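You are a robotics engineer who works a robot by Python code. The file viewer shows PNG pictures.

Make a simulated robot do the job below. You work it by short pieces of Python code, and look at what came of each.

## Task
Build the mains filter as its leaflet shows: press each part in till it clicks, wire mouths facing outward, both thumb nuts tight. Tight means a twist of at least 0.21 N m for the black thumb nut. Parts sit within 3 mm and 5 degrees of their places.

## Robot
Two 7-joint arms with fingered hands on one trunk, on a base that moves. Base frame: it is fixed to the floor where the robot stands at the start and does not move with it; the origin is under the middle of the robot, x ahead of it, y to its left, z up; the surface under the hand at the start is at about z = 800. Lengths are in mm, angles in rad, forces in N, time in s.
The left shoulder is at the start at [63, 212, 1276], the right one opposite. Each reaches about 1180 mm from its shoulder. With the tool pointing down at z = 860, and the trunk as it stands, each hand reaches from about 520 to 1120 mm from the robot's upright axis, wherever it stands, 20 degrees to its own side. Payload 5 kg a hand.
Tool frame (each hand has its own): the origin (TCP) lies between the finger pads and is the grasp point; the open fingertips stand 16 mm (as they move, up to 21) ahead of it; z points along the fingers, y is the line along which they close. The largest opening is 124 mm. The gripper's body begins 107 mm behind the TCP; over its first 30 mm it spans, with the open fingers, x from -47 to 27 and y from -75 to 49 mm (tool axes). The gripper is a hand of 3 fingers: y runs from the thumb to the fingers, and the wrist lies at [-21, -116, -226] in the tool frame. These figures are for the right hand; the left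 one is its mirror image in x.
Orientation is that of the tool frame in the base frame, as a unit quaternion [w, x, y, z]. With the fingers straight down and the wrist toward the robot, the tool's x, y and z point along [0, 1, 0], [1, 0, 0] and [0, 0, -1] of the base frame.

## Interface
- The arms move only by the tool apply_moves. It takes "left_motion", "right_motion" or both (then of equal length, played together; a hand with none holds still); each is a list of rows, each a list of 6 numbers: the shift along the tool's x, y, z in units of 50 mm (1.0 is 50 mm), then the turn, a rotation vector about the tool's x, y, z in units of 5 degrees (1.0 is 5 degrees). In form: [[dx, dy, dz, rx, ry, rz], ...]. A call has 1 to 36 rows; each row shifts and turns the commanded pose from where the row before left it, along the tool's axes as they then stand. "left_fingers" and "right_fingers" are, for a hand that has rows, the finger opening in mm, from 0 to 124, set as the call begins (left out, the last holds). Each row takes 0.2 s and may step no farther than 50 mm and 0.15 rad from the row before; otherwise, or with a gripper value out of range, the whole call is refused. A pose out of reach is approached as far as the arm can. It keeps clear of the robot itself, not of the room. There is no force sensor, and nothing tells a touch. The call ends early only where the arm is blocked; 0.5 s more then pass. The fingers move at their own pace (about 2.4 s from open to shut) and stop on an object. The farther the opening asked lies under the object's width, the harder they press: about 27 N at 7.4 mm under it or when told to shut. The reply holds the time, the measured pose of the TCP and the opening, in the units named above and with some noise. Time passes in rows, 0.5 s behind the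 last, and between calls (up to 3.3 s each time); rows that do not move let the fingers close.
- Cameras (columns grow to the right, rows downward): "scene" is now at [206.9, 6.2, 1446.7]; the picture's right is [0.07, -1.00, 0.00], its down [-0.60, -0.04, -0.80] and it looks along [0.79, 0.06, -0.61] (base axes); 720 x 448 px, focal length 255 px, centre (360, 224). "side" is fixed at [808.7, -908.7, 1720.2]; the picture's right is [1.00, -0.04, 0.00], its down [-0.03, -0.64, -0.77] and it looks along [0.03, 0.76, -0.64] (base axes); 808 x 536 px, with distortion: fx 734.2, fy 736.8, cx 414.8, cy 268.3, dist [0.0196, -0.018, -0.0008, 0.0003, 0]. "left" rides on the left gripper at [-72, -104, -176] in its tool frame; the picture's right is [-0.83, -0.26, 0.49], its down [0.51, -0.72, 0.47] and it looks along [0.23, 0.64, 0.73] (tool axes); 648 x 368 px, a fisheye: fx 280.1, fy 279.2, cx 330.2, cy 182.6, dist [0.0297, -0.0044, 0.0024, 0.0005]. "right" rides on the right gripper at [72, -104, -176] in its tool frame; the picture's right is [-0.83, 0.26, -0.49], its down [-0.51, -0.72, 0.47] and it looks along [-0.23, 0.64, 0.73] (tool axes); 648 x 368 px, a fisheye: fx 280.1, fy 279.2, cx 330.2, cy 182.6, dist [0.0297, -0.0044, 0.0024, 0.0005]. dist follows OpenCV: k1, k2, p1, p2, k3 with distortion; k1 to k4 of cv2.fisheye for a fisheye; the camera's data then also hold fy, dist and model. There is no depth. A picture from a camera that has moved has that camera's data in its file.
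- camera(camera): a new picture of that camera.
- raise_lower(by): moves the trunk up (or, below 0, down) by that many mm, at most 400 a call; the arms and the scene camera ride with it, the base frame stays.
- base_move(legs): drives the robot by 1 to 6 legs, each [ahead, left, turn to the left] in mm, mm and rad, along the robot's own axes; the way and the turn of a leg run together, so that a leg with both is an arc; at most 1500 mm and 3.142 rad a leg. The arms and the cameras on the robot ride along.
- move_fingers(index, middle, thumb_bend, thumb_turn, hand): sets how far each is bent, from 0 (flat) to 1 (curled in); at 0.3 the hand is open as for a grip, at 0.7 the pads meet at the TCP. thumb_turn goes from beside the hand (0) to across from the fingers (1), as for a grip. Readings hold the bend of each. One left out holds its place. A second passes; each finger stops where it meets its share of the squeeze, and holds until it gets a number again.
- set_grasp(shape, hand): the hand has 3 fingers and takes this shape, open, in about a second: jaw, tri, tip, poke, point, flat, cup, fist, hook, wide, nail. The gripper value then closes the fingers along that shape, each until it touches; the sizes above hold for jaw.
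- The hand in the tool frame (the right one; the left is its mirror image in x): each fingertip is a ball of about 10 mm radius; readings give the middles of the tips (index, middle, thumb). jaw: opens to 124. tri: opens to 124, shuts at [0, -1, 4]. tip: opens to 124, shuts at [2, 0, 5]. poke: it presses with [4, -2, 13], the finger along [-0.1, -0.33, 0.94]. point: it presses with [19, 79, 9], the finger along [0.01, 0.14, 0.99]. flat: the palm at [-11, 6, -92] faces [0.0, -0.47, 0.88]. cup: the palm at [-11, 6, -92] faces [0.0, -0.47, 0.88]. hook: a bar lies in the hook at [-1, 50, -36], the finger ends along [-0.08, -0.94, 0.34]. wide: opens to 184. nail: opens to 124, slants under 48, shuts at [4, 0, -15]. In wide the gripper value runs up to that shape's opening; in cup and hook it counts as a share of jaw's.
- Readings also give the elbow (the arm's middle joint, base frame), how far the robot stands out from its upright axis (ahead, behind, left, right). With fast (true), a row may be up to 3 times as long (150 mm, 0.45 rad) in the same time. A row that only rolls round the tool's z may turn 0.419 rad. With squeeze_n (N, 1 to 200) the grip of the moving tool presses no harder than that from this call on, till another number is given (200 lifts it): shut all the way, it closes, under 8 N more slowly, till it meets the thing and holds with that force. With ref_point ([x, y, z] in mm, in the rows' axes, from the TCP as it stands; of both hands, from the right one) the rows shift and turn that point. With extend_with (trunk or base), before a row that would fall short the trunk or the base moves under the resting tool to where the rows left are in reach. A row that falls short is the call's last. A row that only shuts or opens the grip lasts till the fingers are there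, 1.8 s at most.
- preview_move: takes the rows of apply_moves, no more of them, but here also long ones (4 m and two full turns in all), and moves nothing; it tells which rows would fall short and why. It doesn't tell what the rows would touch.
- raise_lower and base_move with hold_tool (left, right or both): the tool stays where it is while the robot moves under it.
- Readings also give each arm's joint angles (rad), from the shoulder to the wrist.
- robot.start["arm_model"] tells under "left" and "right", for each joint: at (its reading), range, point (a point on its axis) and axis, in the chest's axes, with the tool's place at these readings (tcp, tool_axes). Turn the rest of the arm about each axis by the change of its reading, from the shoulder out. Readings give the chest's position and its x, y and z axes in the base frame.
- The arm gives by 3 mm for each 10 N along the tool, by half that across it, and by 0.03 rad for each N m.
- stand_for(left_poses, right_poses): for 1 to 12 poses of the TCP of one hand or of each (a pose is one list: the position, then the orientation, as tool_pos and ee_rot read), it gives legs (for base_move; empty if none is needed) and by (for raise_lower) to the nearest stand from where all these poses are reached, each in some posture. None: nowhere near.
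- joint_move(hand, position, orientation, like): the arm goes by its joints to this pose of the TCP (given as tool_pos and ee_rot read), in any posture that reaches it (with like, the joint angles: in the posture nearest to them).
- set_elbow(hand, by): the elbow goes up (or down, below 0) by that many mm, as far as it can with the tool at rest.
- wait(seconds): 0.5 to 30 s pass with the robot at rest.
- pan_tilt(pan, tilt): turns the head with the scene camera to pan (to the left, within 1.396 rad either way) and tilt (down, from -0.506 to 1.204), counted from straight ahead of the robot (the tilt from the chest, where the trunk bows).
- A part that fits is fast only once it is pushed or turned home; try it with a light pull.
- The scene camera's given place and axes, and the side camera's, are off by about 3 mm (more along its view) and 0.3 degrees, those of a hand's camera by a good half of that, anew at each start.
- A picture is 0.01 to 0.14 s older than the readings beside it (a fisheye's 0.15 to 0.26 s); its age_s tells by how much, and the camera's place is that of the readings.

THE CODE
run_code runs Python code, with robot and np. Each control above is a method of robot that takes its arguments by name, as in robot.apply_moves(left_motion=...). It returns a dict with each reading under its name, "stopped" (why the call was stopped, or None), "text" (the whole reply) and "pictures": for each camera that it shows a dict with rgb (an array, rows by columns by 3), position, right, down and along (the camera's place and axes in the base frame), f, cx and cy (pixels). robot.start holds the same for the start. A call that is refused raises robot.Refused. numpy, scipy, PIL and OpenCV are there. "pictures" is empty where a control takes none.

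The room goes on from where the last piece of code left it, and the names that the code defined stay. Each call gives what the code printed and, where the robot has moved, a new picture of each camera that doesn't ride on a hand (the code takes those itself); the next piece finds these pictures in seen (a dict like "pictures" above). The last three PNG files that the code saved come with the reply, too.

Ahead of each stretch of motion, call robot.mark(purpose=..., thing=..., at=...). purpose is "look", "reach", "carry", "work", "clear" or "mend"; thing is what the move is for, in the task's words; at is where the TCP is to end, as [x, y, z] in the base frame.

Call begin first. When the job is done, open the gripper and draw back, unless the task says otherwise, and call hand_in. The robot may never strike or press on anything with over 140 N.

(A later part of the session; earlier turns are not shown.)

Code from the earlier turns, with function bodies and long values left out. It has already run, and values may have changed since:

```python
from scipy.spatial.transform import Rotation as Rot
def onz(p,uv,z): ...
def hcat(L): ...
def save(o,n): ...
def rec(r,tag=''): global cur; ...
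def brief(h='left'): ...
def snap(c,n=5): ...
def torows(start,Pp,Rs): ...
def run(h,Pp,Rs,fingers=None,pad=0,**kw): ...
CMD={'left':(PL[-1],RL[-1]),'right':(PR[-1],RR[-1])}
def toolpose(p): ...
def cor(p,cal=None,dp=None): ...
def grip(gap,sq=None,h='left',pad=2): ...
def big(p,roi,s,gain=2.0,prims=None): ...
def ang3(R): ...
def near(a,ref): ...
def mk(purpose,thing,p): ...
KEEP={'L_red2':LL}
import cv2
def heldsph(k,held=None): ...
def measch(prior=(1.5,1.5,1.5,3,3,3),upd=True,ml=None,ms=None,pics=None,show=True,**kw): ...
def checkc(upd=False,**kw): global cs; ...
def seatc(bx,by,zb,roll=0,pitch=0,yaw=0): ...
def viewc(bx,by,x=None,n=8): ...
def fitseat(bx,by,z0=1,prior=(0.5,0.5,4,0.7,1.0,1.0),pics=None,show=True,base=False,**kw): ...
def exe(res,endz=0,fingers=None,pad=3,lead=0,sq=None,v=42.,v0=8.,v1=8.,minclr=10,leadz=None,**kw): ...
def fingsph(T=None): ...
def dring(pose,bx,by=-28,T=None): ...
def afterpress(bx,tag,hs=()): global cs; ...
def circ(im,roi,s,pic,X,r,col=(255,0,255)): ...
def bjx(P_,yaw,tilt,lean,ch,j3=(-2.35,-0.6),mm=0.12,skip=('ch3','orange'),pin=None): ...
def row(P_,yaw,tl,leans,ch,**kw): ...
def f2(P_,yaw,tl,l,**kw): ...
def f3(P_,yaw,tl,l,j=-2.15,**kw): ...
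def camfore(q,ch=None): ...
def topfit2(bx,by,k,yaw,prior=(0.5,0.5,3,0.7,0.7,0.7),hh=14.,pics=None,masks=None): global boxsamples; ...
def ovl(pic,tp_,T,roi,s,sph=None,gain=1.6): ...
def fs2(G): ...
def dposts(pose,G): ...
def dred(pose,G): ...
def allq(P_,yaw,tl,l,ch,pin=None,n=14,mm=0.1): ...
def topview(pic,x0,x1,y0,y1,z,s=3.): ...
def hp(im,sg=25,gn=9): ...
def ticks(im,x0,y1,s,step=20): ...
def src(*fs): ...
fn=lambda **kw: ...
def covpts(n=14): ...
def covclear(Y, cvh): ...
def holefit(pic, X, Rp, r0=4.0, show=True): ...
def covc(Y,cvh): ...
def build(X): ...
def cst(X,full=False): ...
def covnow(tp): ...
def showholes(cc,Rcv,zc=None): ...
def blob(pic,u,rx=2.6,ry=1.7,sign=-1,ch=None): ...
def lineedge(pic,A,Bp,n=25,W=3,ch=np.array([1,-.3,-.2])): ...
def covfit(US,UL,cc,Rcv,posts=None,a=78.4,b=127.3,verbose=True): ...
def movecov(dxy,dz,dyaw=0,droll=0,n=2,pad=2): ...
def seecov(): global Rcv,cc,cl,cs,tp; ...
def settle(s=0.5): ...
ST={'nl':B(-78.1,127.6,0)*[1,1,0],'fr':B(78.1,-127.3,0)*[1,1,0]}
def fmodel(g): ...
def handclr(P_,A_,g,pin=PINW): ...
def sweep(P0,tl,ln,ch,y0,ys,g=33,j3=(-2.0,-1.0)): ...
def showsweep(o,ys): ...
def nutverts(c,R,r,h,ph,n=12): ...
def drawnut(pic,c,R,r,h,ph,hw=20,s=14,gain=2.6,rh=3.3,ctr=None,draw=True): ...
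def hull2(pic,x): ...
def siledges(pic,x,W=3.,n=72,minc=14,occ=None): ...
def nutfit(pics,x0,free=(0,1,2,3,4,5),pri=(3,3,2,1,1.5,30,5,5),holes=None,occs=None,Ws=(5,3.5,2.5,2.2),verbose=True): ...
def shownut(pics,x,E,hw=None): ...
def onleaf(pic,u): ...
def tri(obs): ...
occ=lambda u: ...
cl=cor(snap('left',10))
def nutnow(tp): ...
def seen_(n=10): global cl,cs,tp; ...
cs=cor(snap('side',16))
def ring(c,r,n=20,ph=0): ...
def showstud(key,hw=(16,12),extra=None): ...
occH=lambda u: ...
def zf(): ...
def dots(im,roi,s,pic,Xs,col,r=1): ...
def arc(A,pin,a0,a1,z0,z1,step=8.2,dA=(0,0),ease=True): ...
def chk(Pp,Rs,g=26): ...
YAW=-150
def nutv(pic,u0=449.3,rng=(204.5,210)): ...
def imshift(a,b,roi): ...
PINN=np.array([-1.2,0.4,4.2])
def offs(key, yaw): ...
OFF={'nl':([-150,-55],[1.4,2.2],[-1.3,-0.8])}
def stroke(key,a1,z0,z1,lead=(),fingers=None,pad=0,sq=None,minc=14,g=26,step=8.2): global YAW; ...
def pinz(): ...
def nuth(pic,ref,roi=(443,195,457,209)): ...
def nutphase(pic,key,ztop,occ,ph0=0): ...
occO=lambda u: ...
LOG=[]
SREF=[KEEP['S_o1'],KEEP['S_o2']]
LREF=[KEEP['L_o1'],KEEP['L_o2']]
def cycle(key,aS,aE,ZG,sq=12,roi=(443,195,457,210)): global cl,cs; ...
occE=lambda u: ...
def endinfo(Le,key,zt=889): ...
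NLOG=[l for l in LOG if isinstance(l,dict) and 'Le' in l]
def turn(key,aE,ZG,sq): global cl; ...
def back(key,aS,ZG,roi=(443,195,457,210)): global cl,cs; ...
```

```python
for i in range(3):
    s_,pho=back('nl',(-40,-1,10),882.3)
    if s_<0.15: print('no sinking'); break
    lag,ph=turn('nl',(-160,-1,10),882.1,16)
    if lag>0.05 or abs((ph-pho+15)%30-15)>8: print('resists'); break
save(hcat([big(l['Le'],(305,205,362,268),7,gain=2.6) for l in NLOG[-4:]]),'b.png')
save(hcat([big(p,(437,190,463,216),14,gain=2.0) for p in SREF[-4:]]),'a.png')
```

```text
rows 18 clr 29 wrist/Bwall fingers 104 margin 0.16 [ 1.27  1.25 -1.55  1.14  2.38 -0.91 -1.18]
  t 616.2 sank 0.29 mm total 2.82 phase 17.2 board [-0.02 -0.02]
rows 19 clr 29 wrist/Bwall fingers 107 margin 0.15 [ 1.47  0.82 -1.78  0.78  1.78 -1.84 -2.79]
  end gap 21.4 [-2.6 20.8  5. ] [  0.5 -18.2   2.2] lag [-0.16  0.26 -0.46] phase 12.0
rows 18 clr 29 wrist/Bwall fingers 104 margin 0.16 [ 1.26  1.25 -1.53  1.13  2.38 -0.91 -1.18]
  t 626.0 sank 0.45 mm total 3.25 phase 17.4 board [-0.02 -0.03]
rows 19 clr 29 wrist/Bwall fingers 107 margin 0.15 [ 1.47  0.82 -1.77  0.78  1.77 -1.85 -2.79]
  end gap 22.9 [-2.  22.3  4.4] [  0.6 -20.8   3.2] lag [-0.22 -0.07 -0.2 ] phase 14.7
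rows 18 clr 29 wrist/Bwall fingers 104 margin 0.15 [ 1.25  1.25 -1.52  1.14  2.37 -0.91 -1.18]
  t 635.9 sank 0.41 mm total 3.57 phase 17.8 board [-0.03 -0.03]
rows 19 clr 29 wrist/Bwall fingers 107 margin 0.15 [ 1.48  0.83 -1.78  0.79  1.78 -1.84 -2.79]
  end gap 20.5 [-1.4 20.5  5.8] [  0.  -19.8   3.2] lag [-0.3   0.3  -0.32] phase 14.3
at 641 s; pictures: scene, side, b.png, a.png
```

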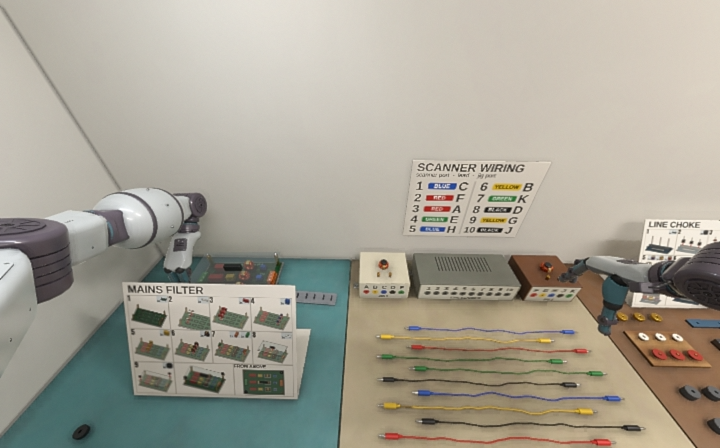

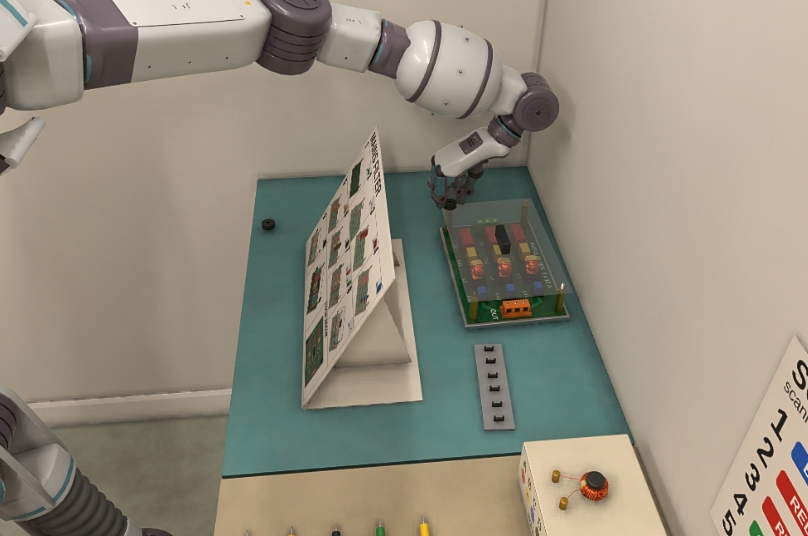

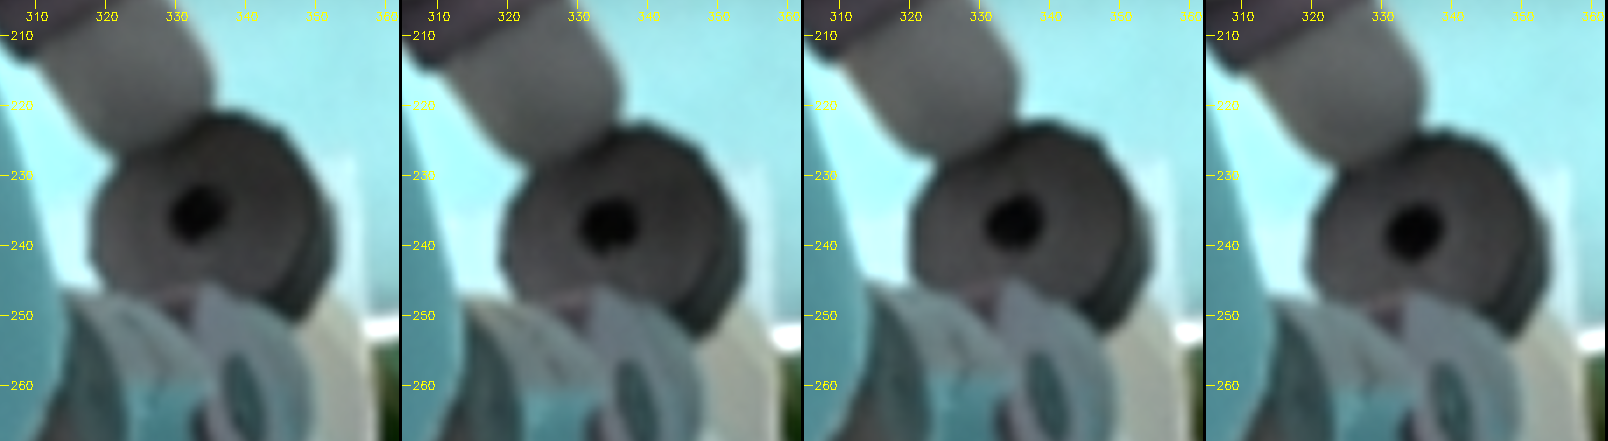

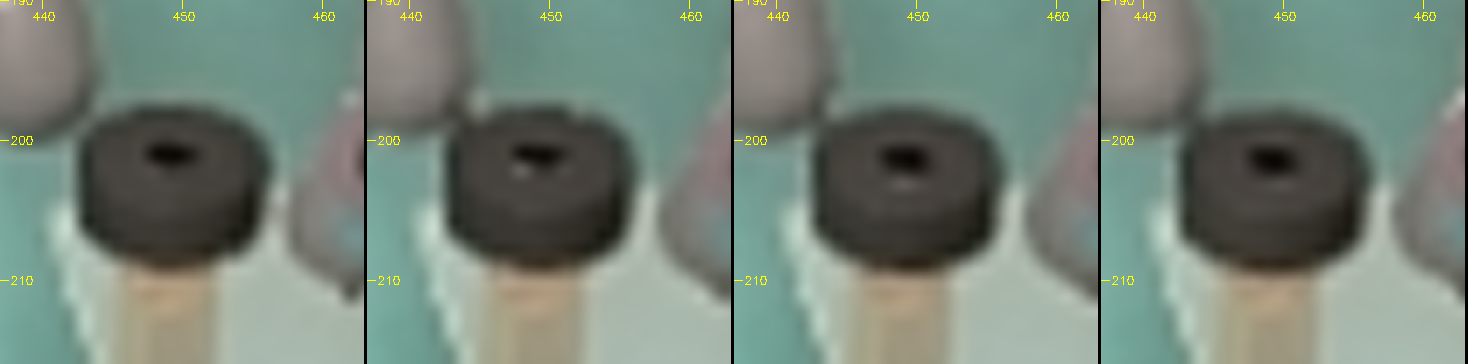

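```python
for l in NLOG: t,R=toolpose(l['Le']); print('end ',t+R@PINN-ST['nl'],ang3(R))
for p in LREF: t,R=toolpose(p); print('open',t+R@PINN-ST['nl'],ang3(R))
p,R=CMD['left']; print('cmd',p+R@PINN-ST['nl'])
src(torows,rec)
```

```text
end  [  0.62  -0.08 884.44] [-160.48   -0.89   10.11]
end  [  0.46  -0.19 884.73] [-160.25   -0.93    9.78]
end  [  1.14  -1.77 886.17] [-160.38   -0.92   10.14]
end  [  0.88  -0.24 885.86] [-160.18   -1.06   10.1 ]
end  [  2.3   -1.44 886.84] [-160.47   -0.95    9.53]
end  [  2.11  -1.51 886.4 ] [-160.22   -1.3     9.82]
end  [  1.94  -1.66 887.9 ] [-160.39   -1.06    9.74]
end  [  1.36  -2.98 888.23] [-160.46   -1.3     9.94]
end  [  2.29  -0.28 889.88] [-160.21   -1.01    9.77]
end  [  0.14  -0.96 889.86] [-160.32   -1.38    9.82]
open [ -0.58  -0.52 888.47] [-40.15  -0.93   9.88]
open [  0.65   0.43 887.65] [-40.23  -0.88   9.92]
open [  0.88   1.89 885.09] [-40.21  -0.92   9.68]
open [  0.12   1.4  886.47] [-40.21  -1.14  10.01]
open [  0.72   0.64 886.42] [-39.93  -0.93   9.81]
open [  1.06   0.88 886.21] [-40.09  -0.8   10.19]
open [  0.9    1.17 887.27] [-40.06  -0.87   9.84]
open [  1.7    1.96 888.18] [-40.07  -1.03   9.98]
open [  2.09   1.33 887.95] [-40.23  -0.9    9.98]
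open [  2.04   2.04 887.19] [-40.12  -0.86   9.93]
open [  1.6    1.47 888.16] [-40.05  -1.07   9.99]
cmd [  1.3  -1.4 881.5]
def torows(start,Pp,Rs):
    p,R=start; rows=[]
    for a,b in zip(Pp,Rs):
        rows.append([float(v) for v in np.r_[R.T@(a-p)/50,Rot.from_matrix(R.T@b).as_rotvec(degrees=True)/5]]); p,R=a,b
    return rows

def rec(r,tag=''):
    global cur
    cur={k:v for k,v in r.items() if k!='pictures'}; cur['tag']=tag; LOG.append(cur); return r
at 641 s; pictures: none, as the robot has not moved
```

```python
def shiftoff(key,d): o=OFF[key]; OFF[key]=(o[0],list(np.array(o[1])+d[0]),list(np.array(o[2])+d[1]))
def relnut(pic,ztop):
    t,R=toolpose(pic); h_=blob(pic,(332.5,237),3.6,3.6); X=onz(cor(pic['raw'],dp=np.zeros(6)) if pic['raw'].get('dp') is not None else pic,h_[None],ztop)[0]; P_=t+R@PINN; return P_,X,h_
shiftoff('nl',(-0.8,-0.6)); ZG=879.0
stroke('nl',(-40,-1,10),ZG+0.5,ZG,lead=(881.2,880.0),fingers=36,pad=1,g=36); brief()
cl=cor(snap('left',10)); cs=cor(snap('side',14)); roi=(443,195,457,210); print('sank',imshift(SREF[-1],cs,roi)[1]/0.385,'total',imshift(SREF[0],cs,roi)[1]/0.385); SREF.append(cs); LREF.append(cl)
P_,X,h_=relnut(cl,886.8); print(P_-ST['nl'],X-ST['nl'],h_,'phase',nutphase(cl,'nl',887,occO)[0][5]%30)
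save(hcat([big(p,(432,186,470,218),13,gain=2.0) for p in (SREF[2],SREF[-2],SREF[-1])]),'a.png')
save(hcat([big(p,(305,205,362,268),8,gain=2.4) for p in (LREF[2],LREF[-2],LREF[-1])]),'b.png')
```

```text
rows 18 clr 30 wrist/Bwall fingers 103 margin 0.16 [ 1.25  1.25 -1.52  1.14  2.37 -0.91 -1.18]
t 646.1 stop None | left [937.1, 279.1, 888.5] gap 36.9 q [ 1.25  1.25 -1.5   1.15  2.35 -0.92 -1.17] E [488.9, 315.5, 1284.9] clr 33 cam/leaflet chest [308.2, -340.9, 1373.0]
sank 0.46758896 total 3.8237753
[  2.71   2.45 885.73] [  0.41   1.77 886.8 ] [334.46 238.19] phase 14.226948610645081
at 646 s; pictures: scene, side, a.png, b.png
```

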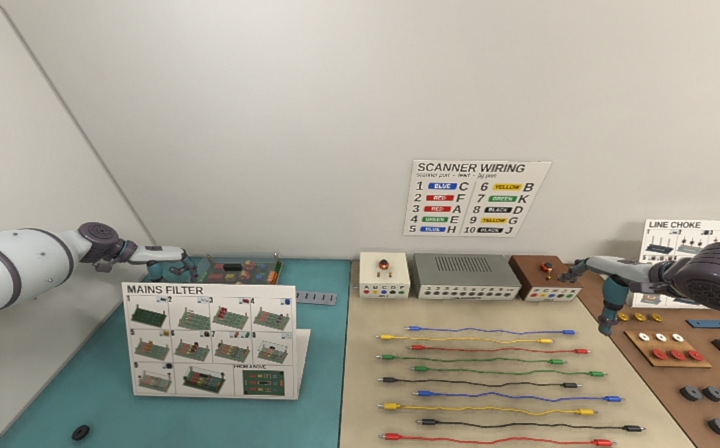

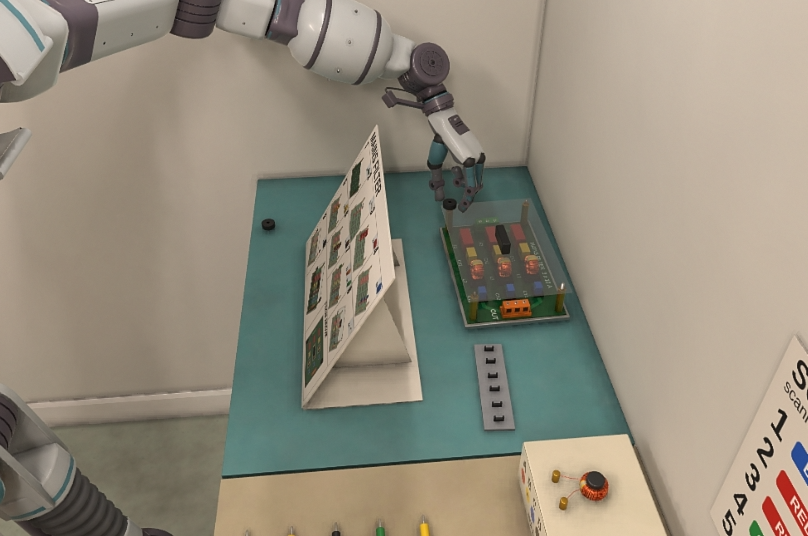

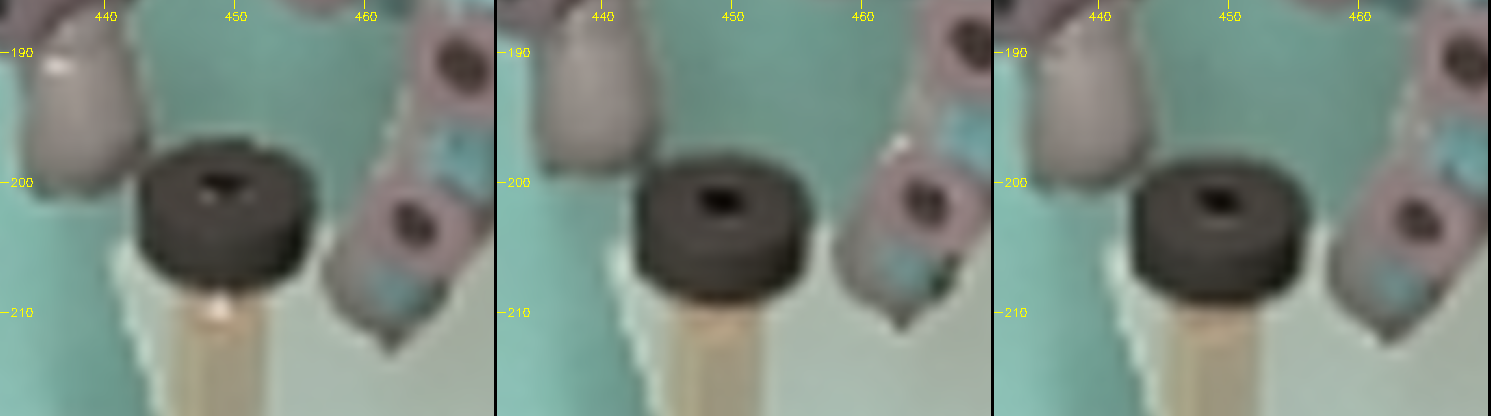

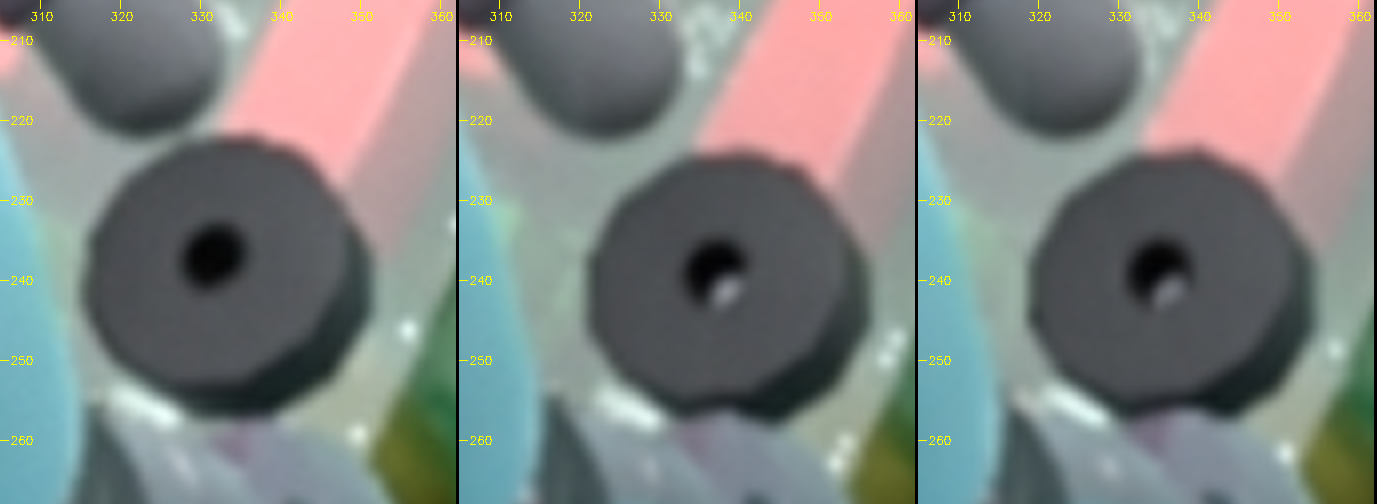

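```python
def holec(pic,u0=(333,237.5)):
    # centre of the nut's top from its outline (the stud's tip spoils the dark blob)
    return u0
def nutrel(pic,ztop,occ,u0=(333,237.5)):
    p=cor(pic['raw'],dp=np.zeros(6)); t,R=toolpose(pic); X=onz(p,np.array([u0],float),ztop)[0]
    x,E=nutfit([p],np.r_[X[:2],ztop-4.9,13.65,9.8,0,0,0],free=(0,1,5),occs=[occ],pri=(3,3,1,1,1,60,1,1),Ws=(5,3.5,2.5),verbose=False)
    P_=t+R@PINN; return np.r_[P_[:2]-x[:2],P_[2]],x[5]%30,x,E
d,ph,x,E=nutrel(cl,886.8,occO); print(d,ph)
shiftoff('nl',(-0.8*d[0],-0.8*d[1])); ZG=877.8
lag,ph=turn('nl',(-160,-1,10),ZG,16); print(nutrel(cl,886.5,occE)[:2])
save(hcat([big(l['Le'],(305,205,362,268),7,gain=2.6) for l in NLOG[-4:]]),'b.png')
```

```text
[  2.81   0.27 885.73] 14.37192843400617
rows 19 clr 28 cam/leaflet fingers 103 margin 0.16 [ 1.46  0.83 -1.76  0.8   1.76 -1.84 -2.79]
  end gap 22.5 [-1.9 20.6  4.9] [ -2.8 -21.7   3. ] lag [ 0.03  0.2  -0.19] phase 12.9
(array([ -0.75,   0.42, 884.5 ]), np.float64(11.375200517255756))
at 650 s; pictures: scene, side, b.png
```

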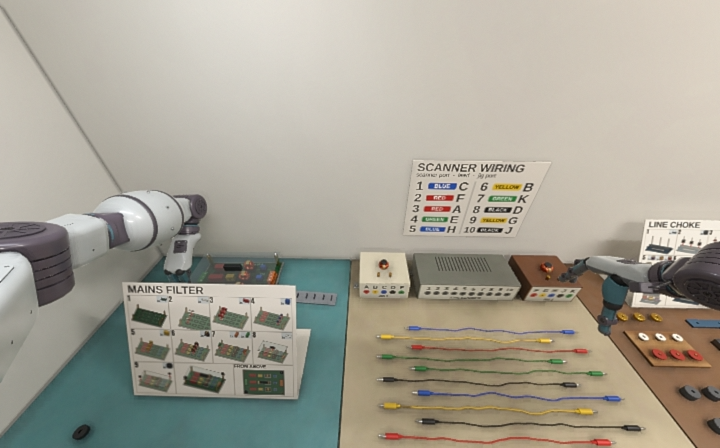

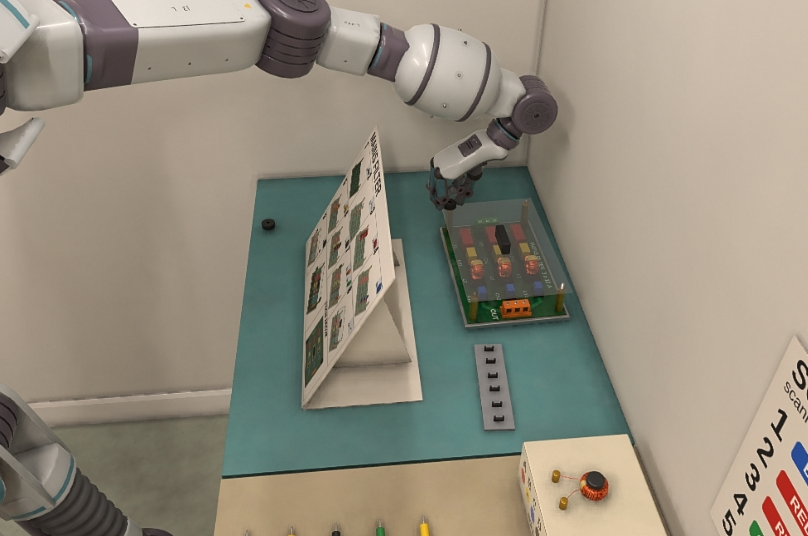

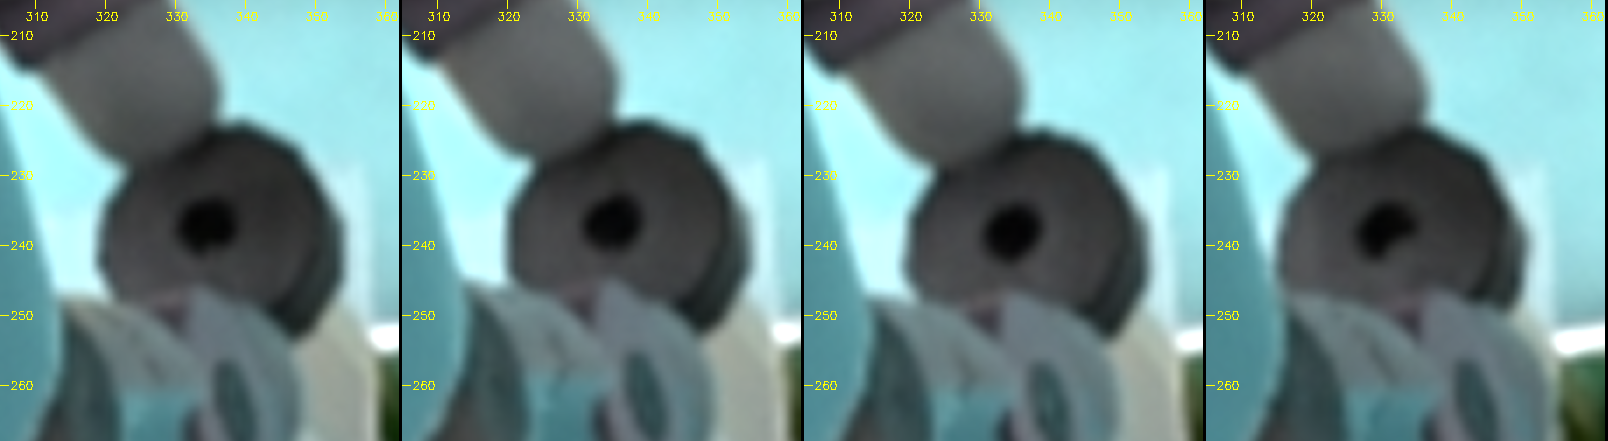

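```python
def recentre(key,ztop,zwant,gain=0.6):
    global ZG
    d,ph,x,E=nutrel(cl,ztop,occO); shiftoff(key,(-gain*d[0],-gain*d[1])); ZG-=gain*(d[2]-zwant); print('  rel',d,'phase %.1f'%ph,'ZG %.1f'%ZG); return ph
s_,pho=back('nl',(-40,-1,10),ZG); pho=recentre('nl',886.4,884.0)
save(hcat([big(p,(432,186,470,218),13,gain=2.0) for p in (SREF[2],SREF[-2],SREF[-1])]),'a.png')
lag,ph=turn('nl',(-160,-1,10),ZG,16); print(nutrel(cl,886.2,occE)[:2])
save(hcat([big(l['Le'],(305,205,362,268),7,gain=2.6) for l in NLOG[-4:]]),'b.png')
```

```text
rows 18 clr 28 cam/leaflet fingers 100 margin 0.15 [ 1.22  1.25 -1.48  1.14  2.35 -0.91 -1.18]
  t 655.2 sank 0.21 mm total 3.96 phase 8.0 board [-0.03 -0.  ]
  rel [  0.29   0.86 885.21] phase 10.5 ZG 877.1
rows 19 clr 28 cam/leaflet fingers 103 margin 0.15 [ 1.45  0.82 -1.75  0.79  1.76 -1.84 -2.79]
  end gap 22.2 [-2.  18.2  5.5] [ -3.6 -20.4   2.8] lag [ 0.39  0.36 -0.01] phase 9.5
(array([ -0.51,   0.26, 884.98]), np.float64(26.364166035542468))
at 660 s; pictures: scene, side, a.png, b.png
```

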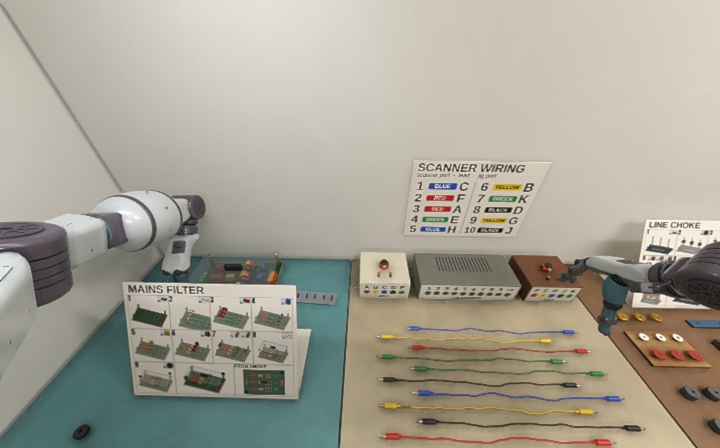

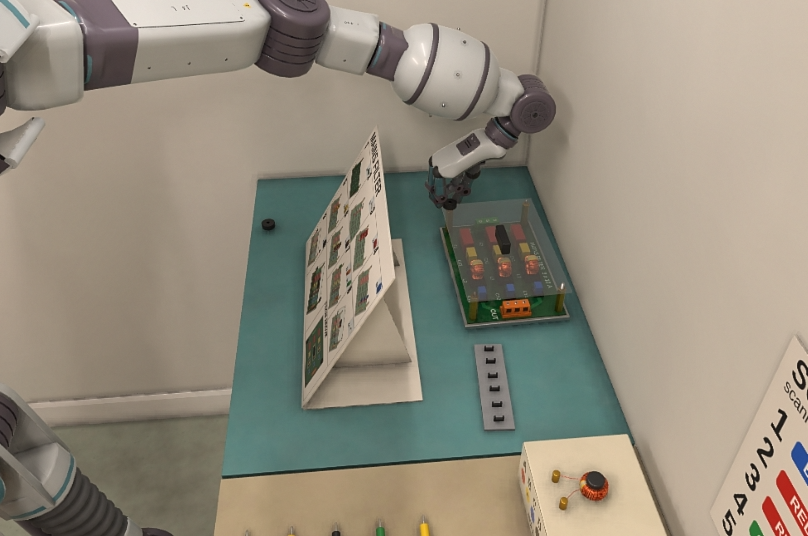

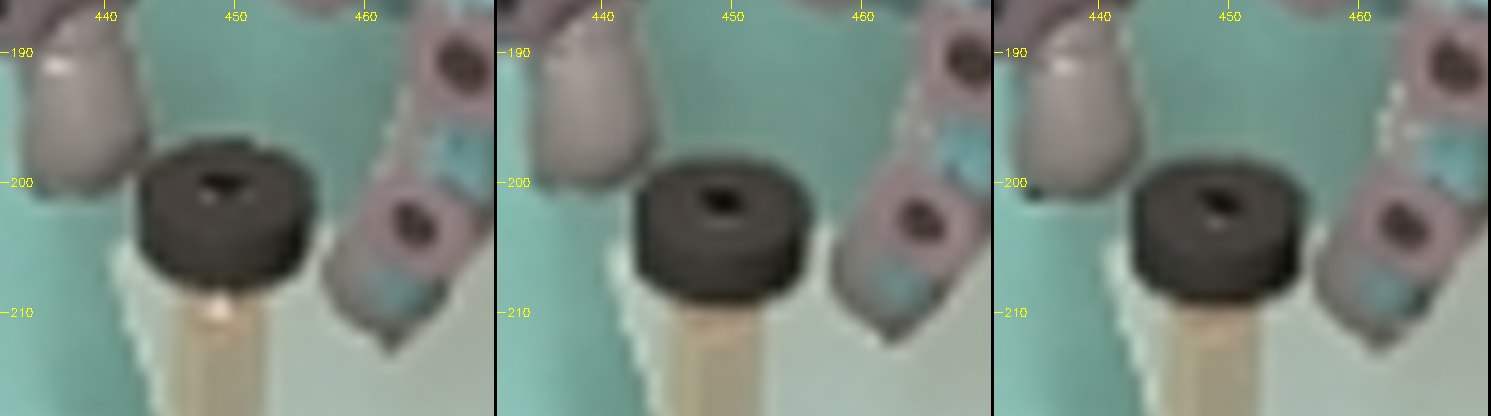

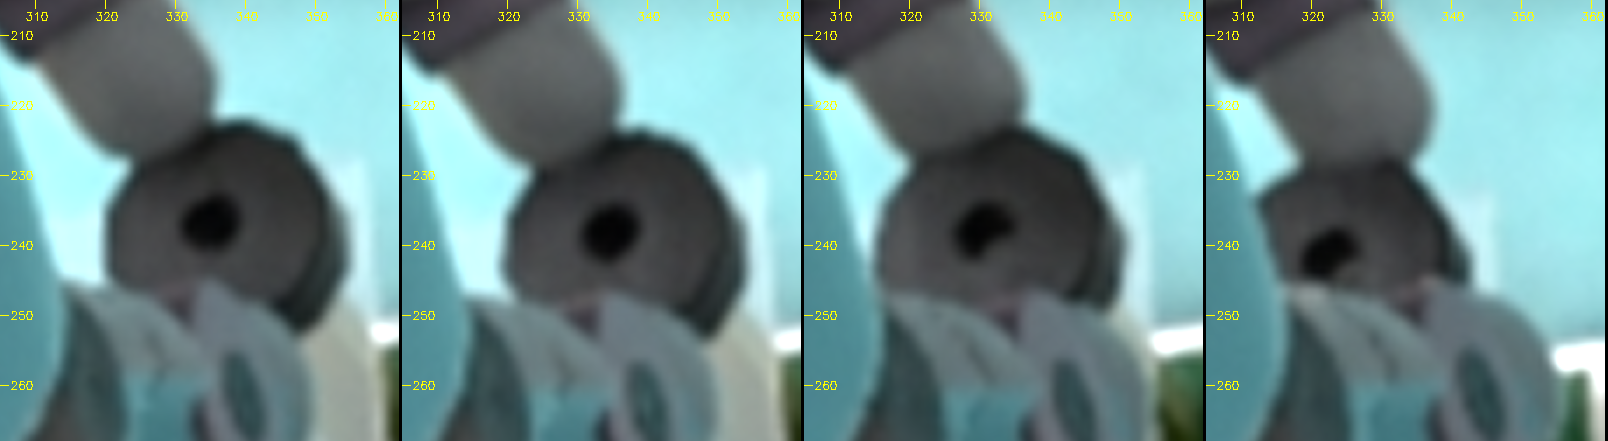

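```python
brief(); print(cur['left_fingertips'])
for l in NLOG[-4:]: t,R=toolpose(l['Le']); print('end ',t+R@PINN-ST['nl'],ang3(R))
p,R=CMD['left']; print('cmd',p+R@PINN-ST['nl'])
cs=cor(snap('side',16)); print('board',imshift(SREF[0],cs,(440,222,580,335)),imshift(SREF[0],cs,(440,222,480,250)),imshift(SREF[0],cs,(520,275,580,330)))
t,R=toolpose(cl); X=onz(cl,np.array([[323.3,242]]),886.5)[0]; print(X-ST['nl'],'in tool',R.T@(X-t))
save(big(cs,(420,170,485,225),14,gain=2.0),'a.png'); save(hcat([big(NLOG[i]['Le'],(280,180,400,300),6,gain=2.0) for i in(-3,-1)]),'b.png')
```

```text
t 660.1 stop None | left [929.2, 281.0, 886.1] gap 22.2 q [ 1.47  0.83 -1.77  0.78  1.77 -1.85 -2.8 ] E [662.5, 203.1, 1272.0] clr 37 wrist/Bwall chest [306.9, -339.4, 1373.0]
[[-2.0, 18.2, 5.5], [13.1, -3.1, -70.8], [-3.6, -20.4, 2.8]]
end  [  2.29  -0.28 889.88] [-160.21   -1.01    9.77]
end  [  0.14  -0.96 889.86] [-160.32   -1.38    9.82]
end  [  0.6    0.21 884.5 ] [-160.19   -1.18   10.09]
end  [ -2.59   6.54 884.98] [-160.     -1.2    10.49]
cmd [ -1.92  -2.73 876.47]
board [-0.02 -0.02] [ 0.1  -0.04] [-0.04 -0.  ]
[  0.73  -0.04 886.5 ] in tool [ 5.71 -0.44  1.35]
at 660 s; pictures: a.png, b.png
```

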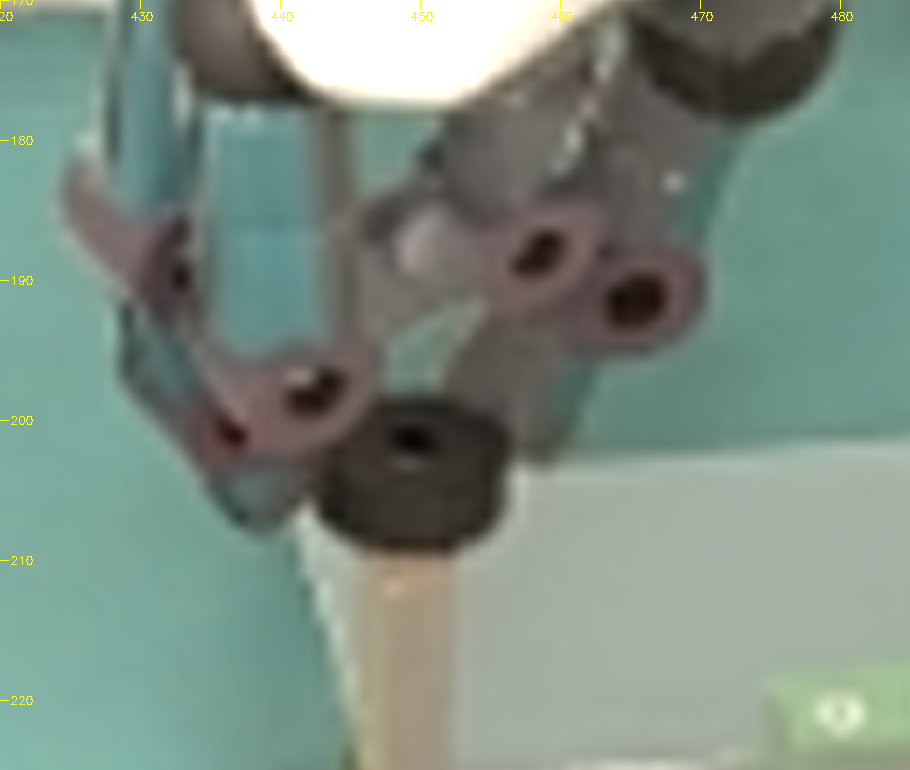

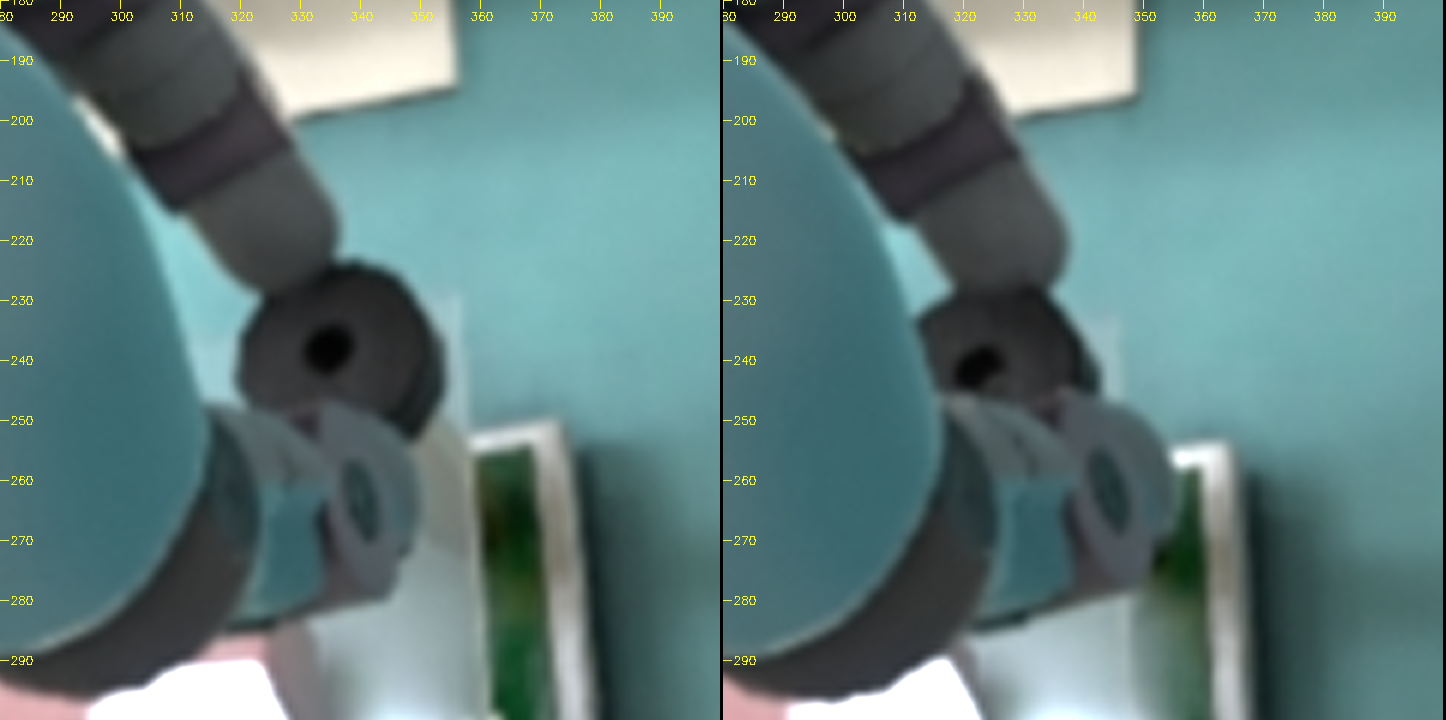

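```python
p,R=CMD['left']
r=run('left',[p+[0,0,0.3]],[R],fingers=38,pad=2); brief(); print(cur['left_fingertips'])
cl=cor(snap('left',10)); t,R_=toolpose(cl); print(t+R_@PINN-ST['nl'],ang3(R_))
d,ph,x,E=nutrel(cl,886.4,occO,u0=blob(cl,(329,238),3.6,3.6)); print(d,ph)
cs=cor(snap('side',14)); print('sank',imshift(SREF[-1],cs,(446,197,457,210))[1]/0.385)
save(hcat([shownut([cor(cl['raw'],dp=np.zeros(6))],x,E),big(cs,(425,180,475,220),14,gain=2.0)]),'a.png')
```

```text
t 662.1 stop None | left [933.3, 275.1, 886.8] gap 39.2 q [ 1.47  0.83 -1.77  0.79  1.77 -1.85 -2.79] E [663.3, 198.3, 1271.0] clr 37 wrist/Bwall chest [306.4, -340.5, 1373.4]
[[-1.8, 28.4, 5.6], [12.5, -3.9, -57.2], [0.6, -30.5, 3.0]]
[  0.47   1.3  884.29] [-160.19   -1.     10.18]
[ -0.65   0.78 884.29] 16.68412961192734
sank 0.8035073
at 662 s; pictures: scene, side, a.png
```

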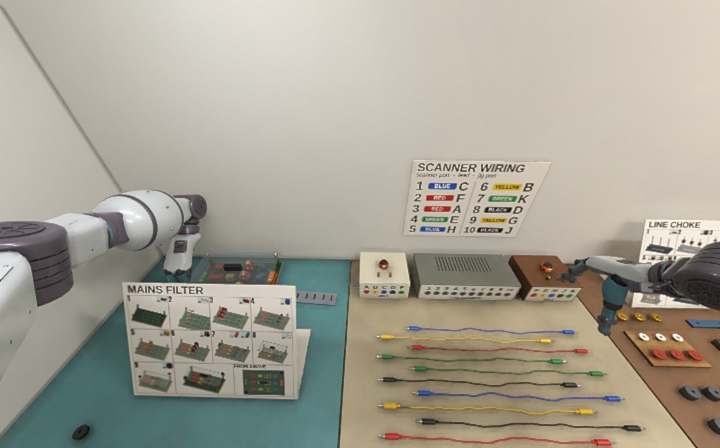

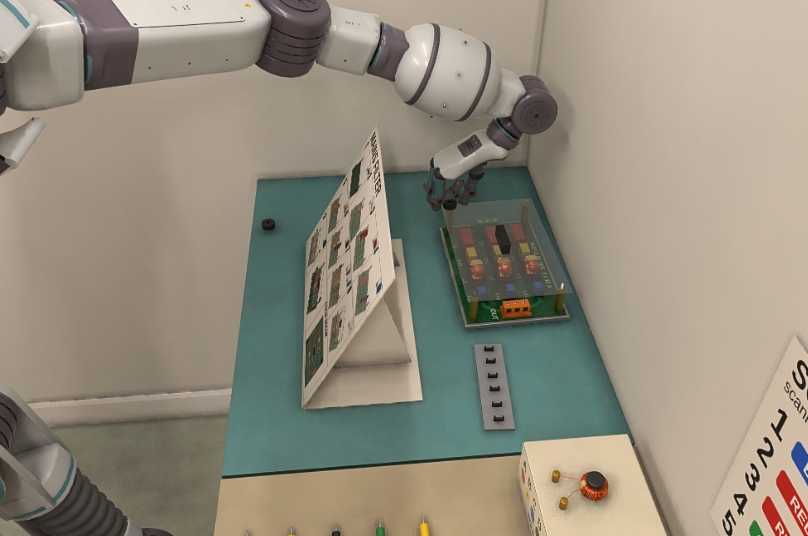

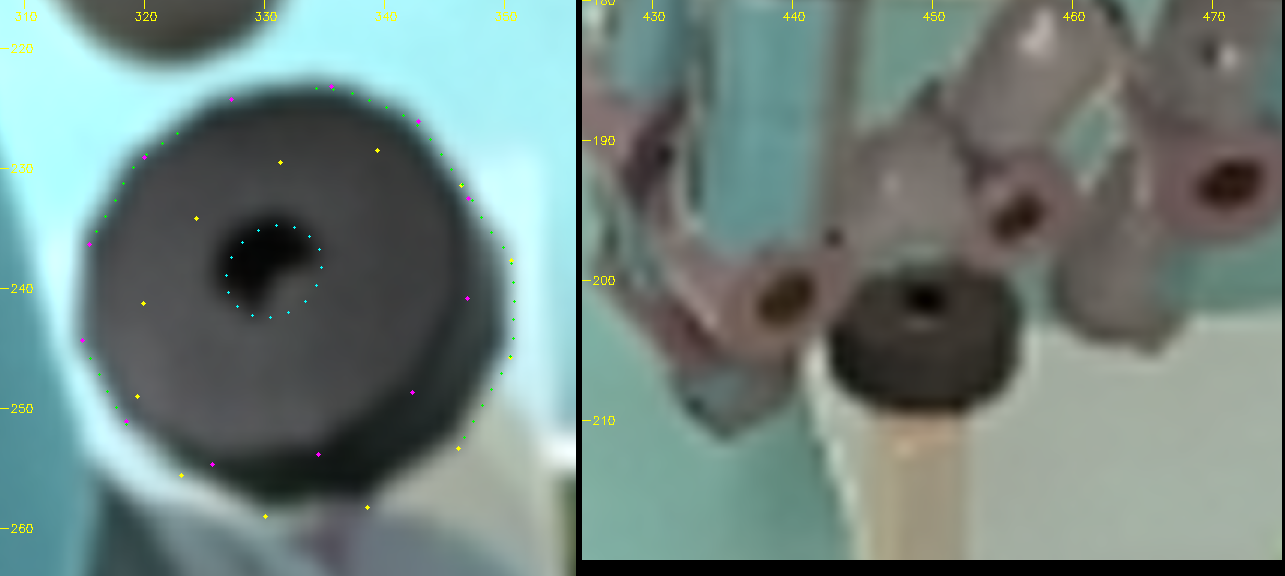

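```python
KEEP['L_f0']=cl
shiftoff('nl',(0.3,-0.5)); ZG=877.0
mk('work','thumb nut',ST['nl']+[0,0,888])
stroke('nl',(-116,-1,10),ZG,ZG,pad=2,g=38); cl=cor(snap('left',16)); KEEP['L_f1']=cl; d,ph,x,E=nutrel(cl,886.4,occO); print('open',d,ph)
def gauge(key,n=16):
    global cl
    cl=cor(snap('left',n)); t,R=toolpose(cl); p,Rc_=CMD['left']; e=R.T@(t-p); lag=Rot.from_matrix(R@Rc_.T).as_rotvec(degrees=True); T=np.array(cur['left_fingertips'])
    x=nutrel(cl,886.4,occE,u0=blob(cl,(331,238),3.6,3.6)+[0.5,0.5])
    print('yaw %.1f'%near(ang3(Rc_),YAW)[0],'e_tool',e,'lag',lag,'idx',T[0],'thb',T[2],'gap',cur['left_finger_gap'],'nut phase %.1f'%x[1],'rel',x[0]); return e,lag,T
g0=gauge('nl')
grip(4,sq=22,pad=2); g1=gauge('nl')
stroke('nl',(-122,-1,10),ZG-0.2,ZG-0.3,step=3,pad=2); g2=gauge('nl'); KEEP['L_f2']=cl
```

```text
rows 7 clr 32 wrist/Bwall fingers 99 margin 0.16 [ 1.38  0.83 -1.61  0.56  2.08 -1.79 -2.29]
open [ -0.88   1.32 885.24] 19.528078516102976
yaw -116.0 e_tool [-2.08 -4.33 -8.08] lag [-0.05  0.06 -0.05] idx [-1.8 28.4  5.6] thb [  0.6 -30.5   3. ] gap 39.3 nut phase 19.5 rel [ -0.81   1.39 885.24]
yaw -116.0 e_tool [-2.47 -4.38 -8.06] lag [-0.08  0.03 -0.05] idx [-1.8 19.3  4.9] thb [  0.3 -20.9   3.7] gap 23.2 nut phase 20.6 rel [ -0.66   1.43 885.28]
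rows 3 clr 43 wrist/Bwall fingers 111 margin 0.19 [ 1.38  0.81 -1.61  0.56  2.02 -1.81 -2.36]
yaw -122.0 e_tool [-2.18 -3.74 -7.55] lag [ 0.28 -0.    0.14] idx [-1.8 19.3  4.9] thb [ -1.1 -20.9   3.2] gap 23.0 nut phase 21.3 rel [ -0.     0.24 884.47]
at 667 s; pictures: scene, side
```

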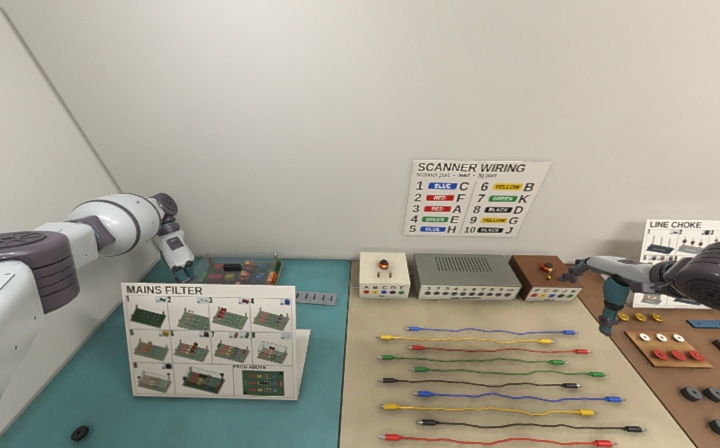

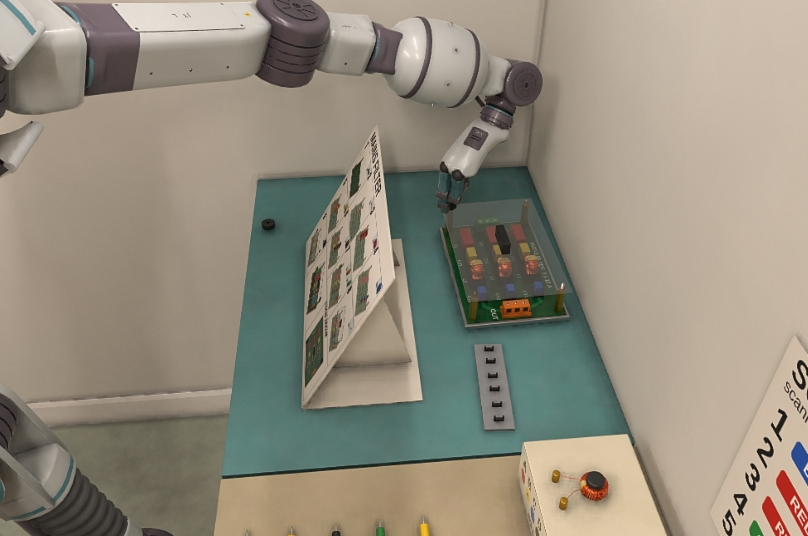

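```python
stroke('nl',(-131,-1,10),ZG-0.3,ZG-0.4,step=3.5,pad=2); g3=gauge('nl'); KEEP['L_f3']=cl
def rect(pic,zt=886.4,key='nl',hw=20,s=9):
    p=pic; x=nutrel(pic,zt,occE,u0=blob(pic,(331,238),3.6,3.6)+[0.5,0.5])[2]; im=topview(cor(pic['raw'],dp=np.zeros(6)),x[0]-hw,x[0]+hw,x[1]-hw,x[1]+hw,zt,s); im=np.clip(im*2.6,0,255).astype(np.uint8).copy()
    for a in np.radians(20+30*np.arange(12)): cv2.circle(im,(int((hw+13.65*np.cos(a))*s),int((hw-13.65*np.sin(a))*s)),2,(255,0,255),-1)
    return im
save(hcat([rect(KEEP[k_]) for k_ in('L_f0','L_f1','L_f2','L_f3')]),'a.png')
```

```text
rows 4 clr 36 wrist/Bwall fingers 107 margin 0.18 [ 1.43  0.81 -1.69  0.61  2.   -1.83 -2.47]
yaw -131.0 e_tool [-2.35 -4.87 -7.01] lag [-0.01 -0.01  0.21] idx [-1.8 19.3  4.9] thb [ -3.2 -21.7   3.5] gap 23.0 nut phase 15.6 rel [ -0.27  -0.25 883.83]
at 669 s; pictures: scene, side, a.png
```

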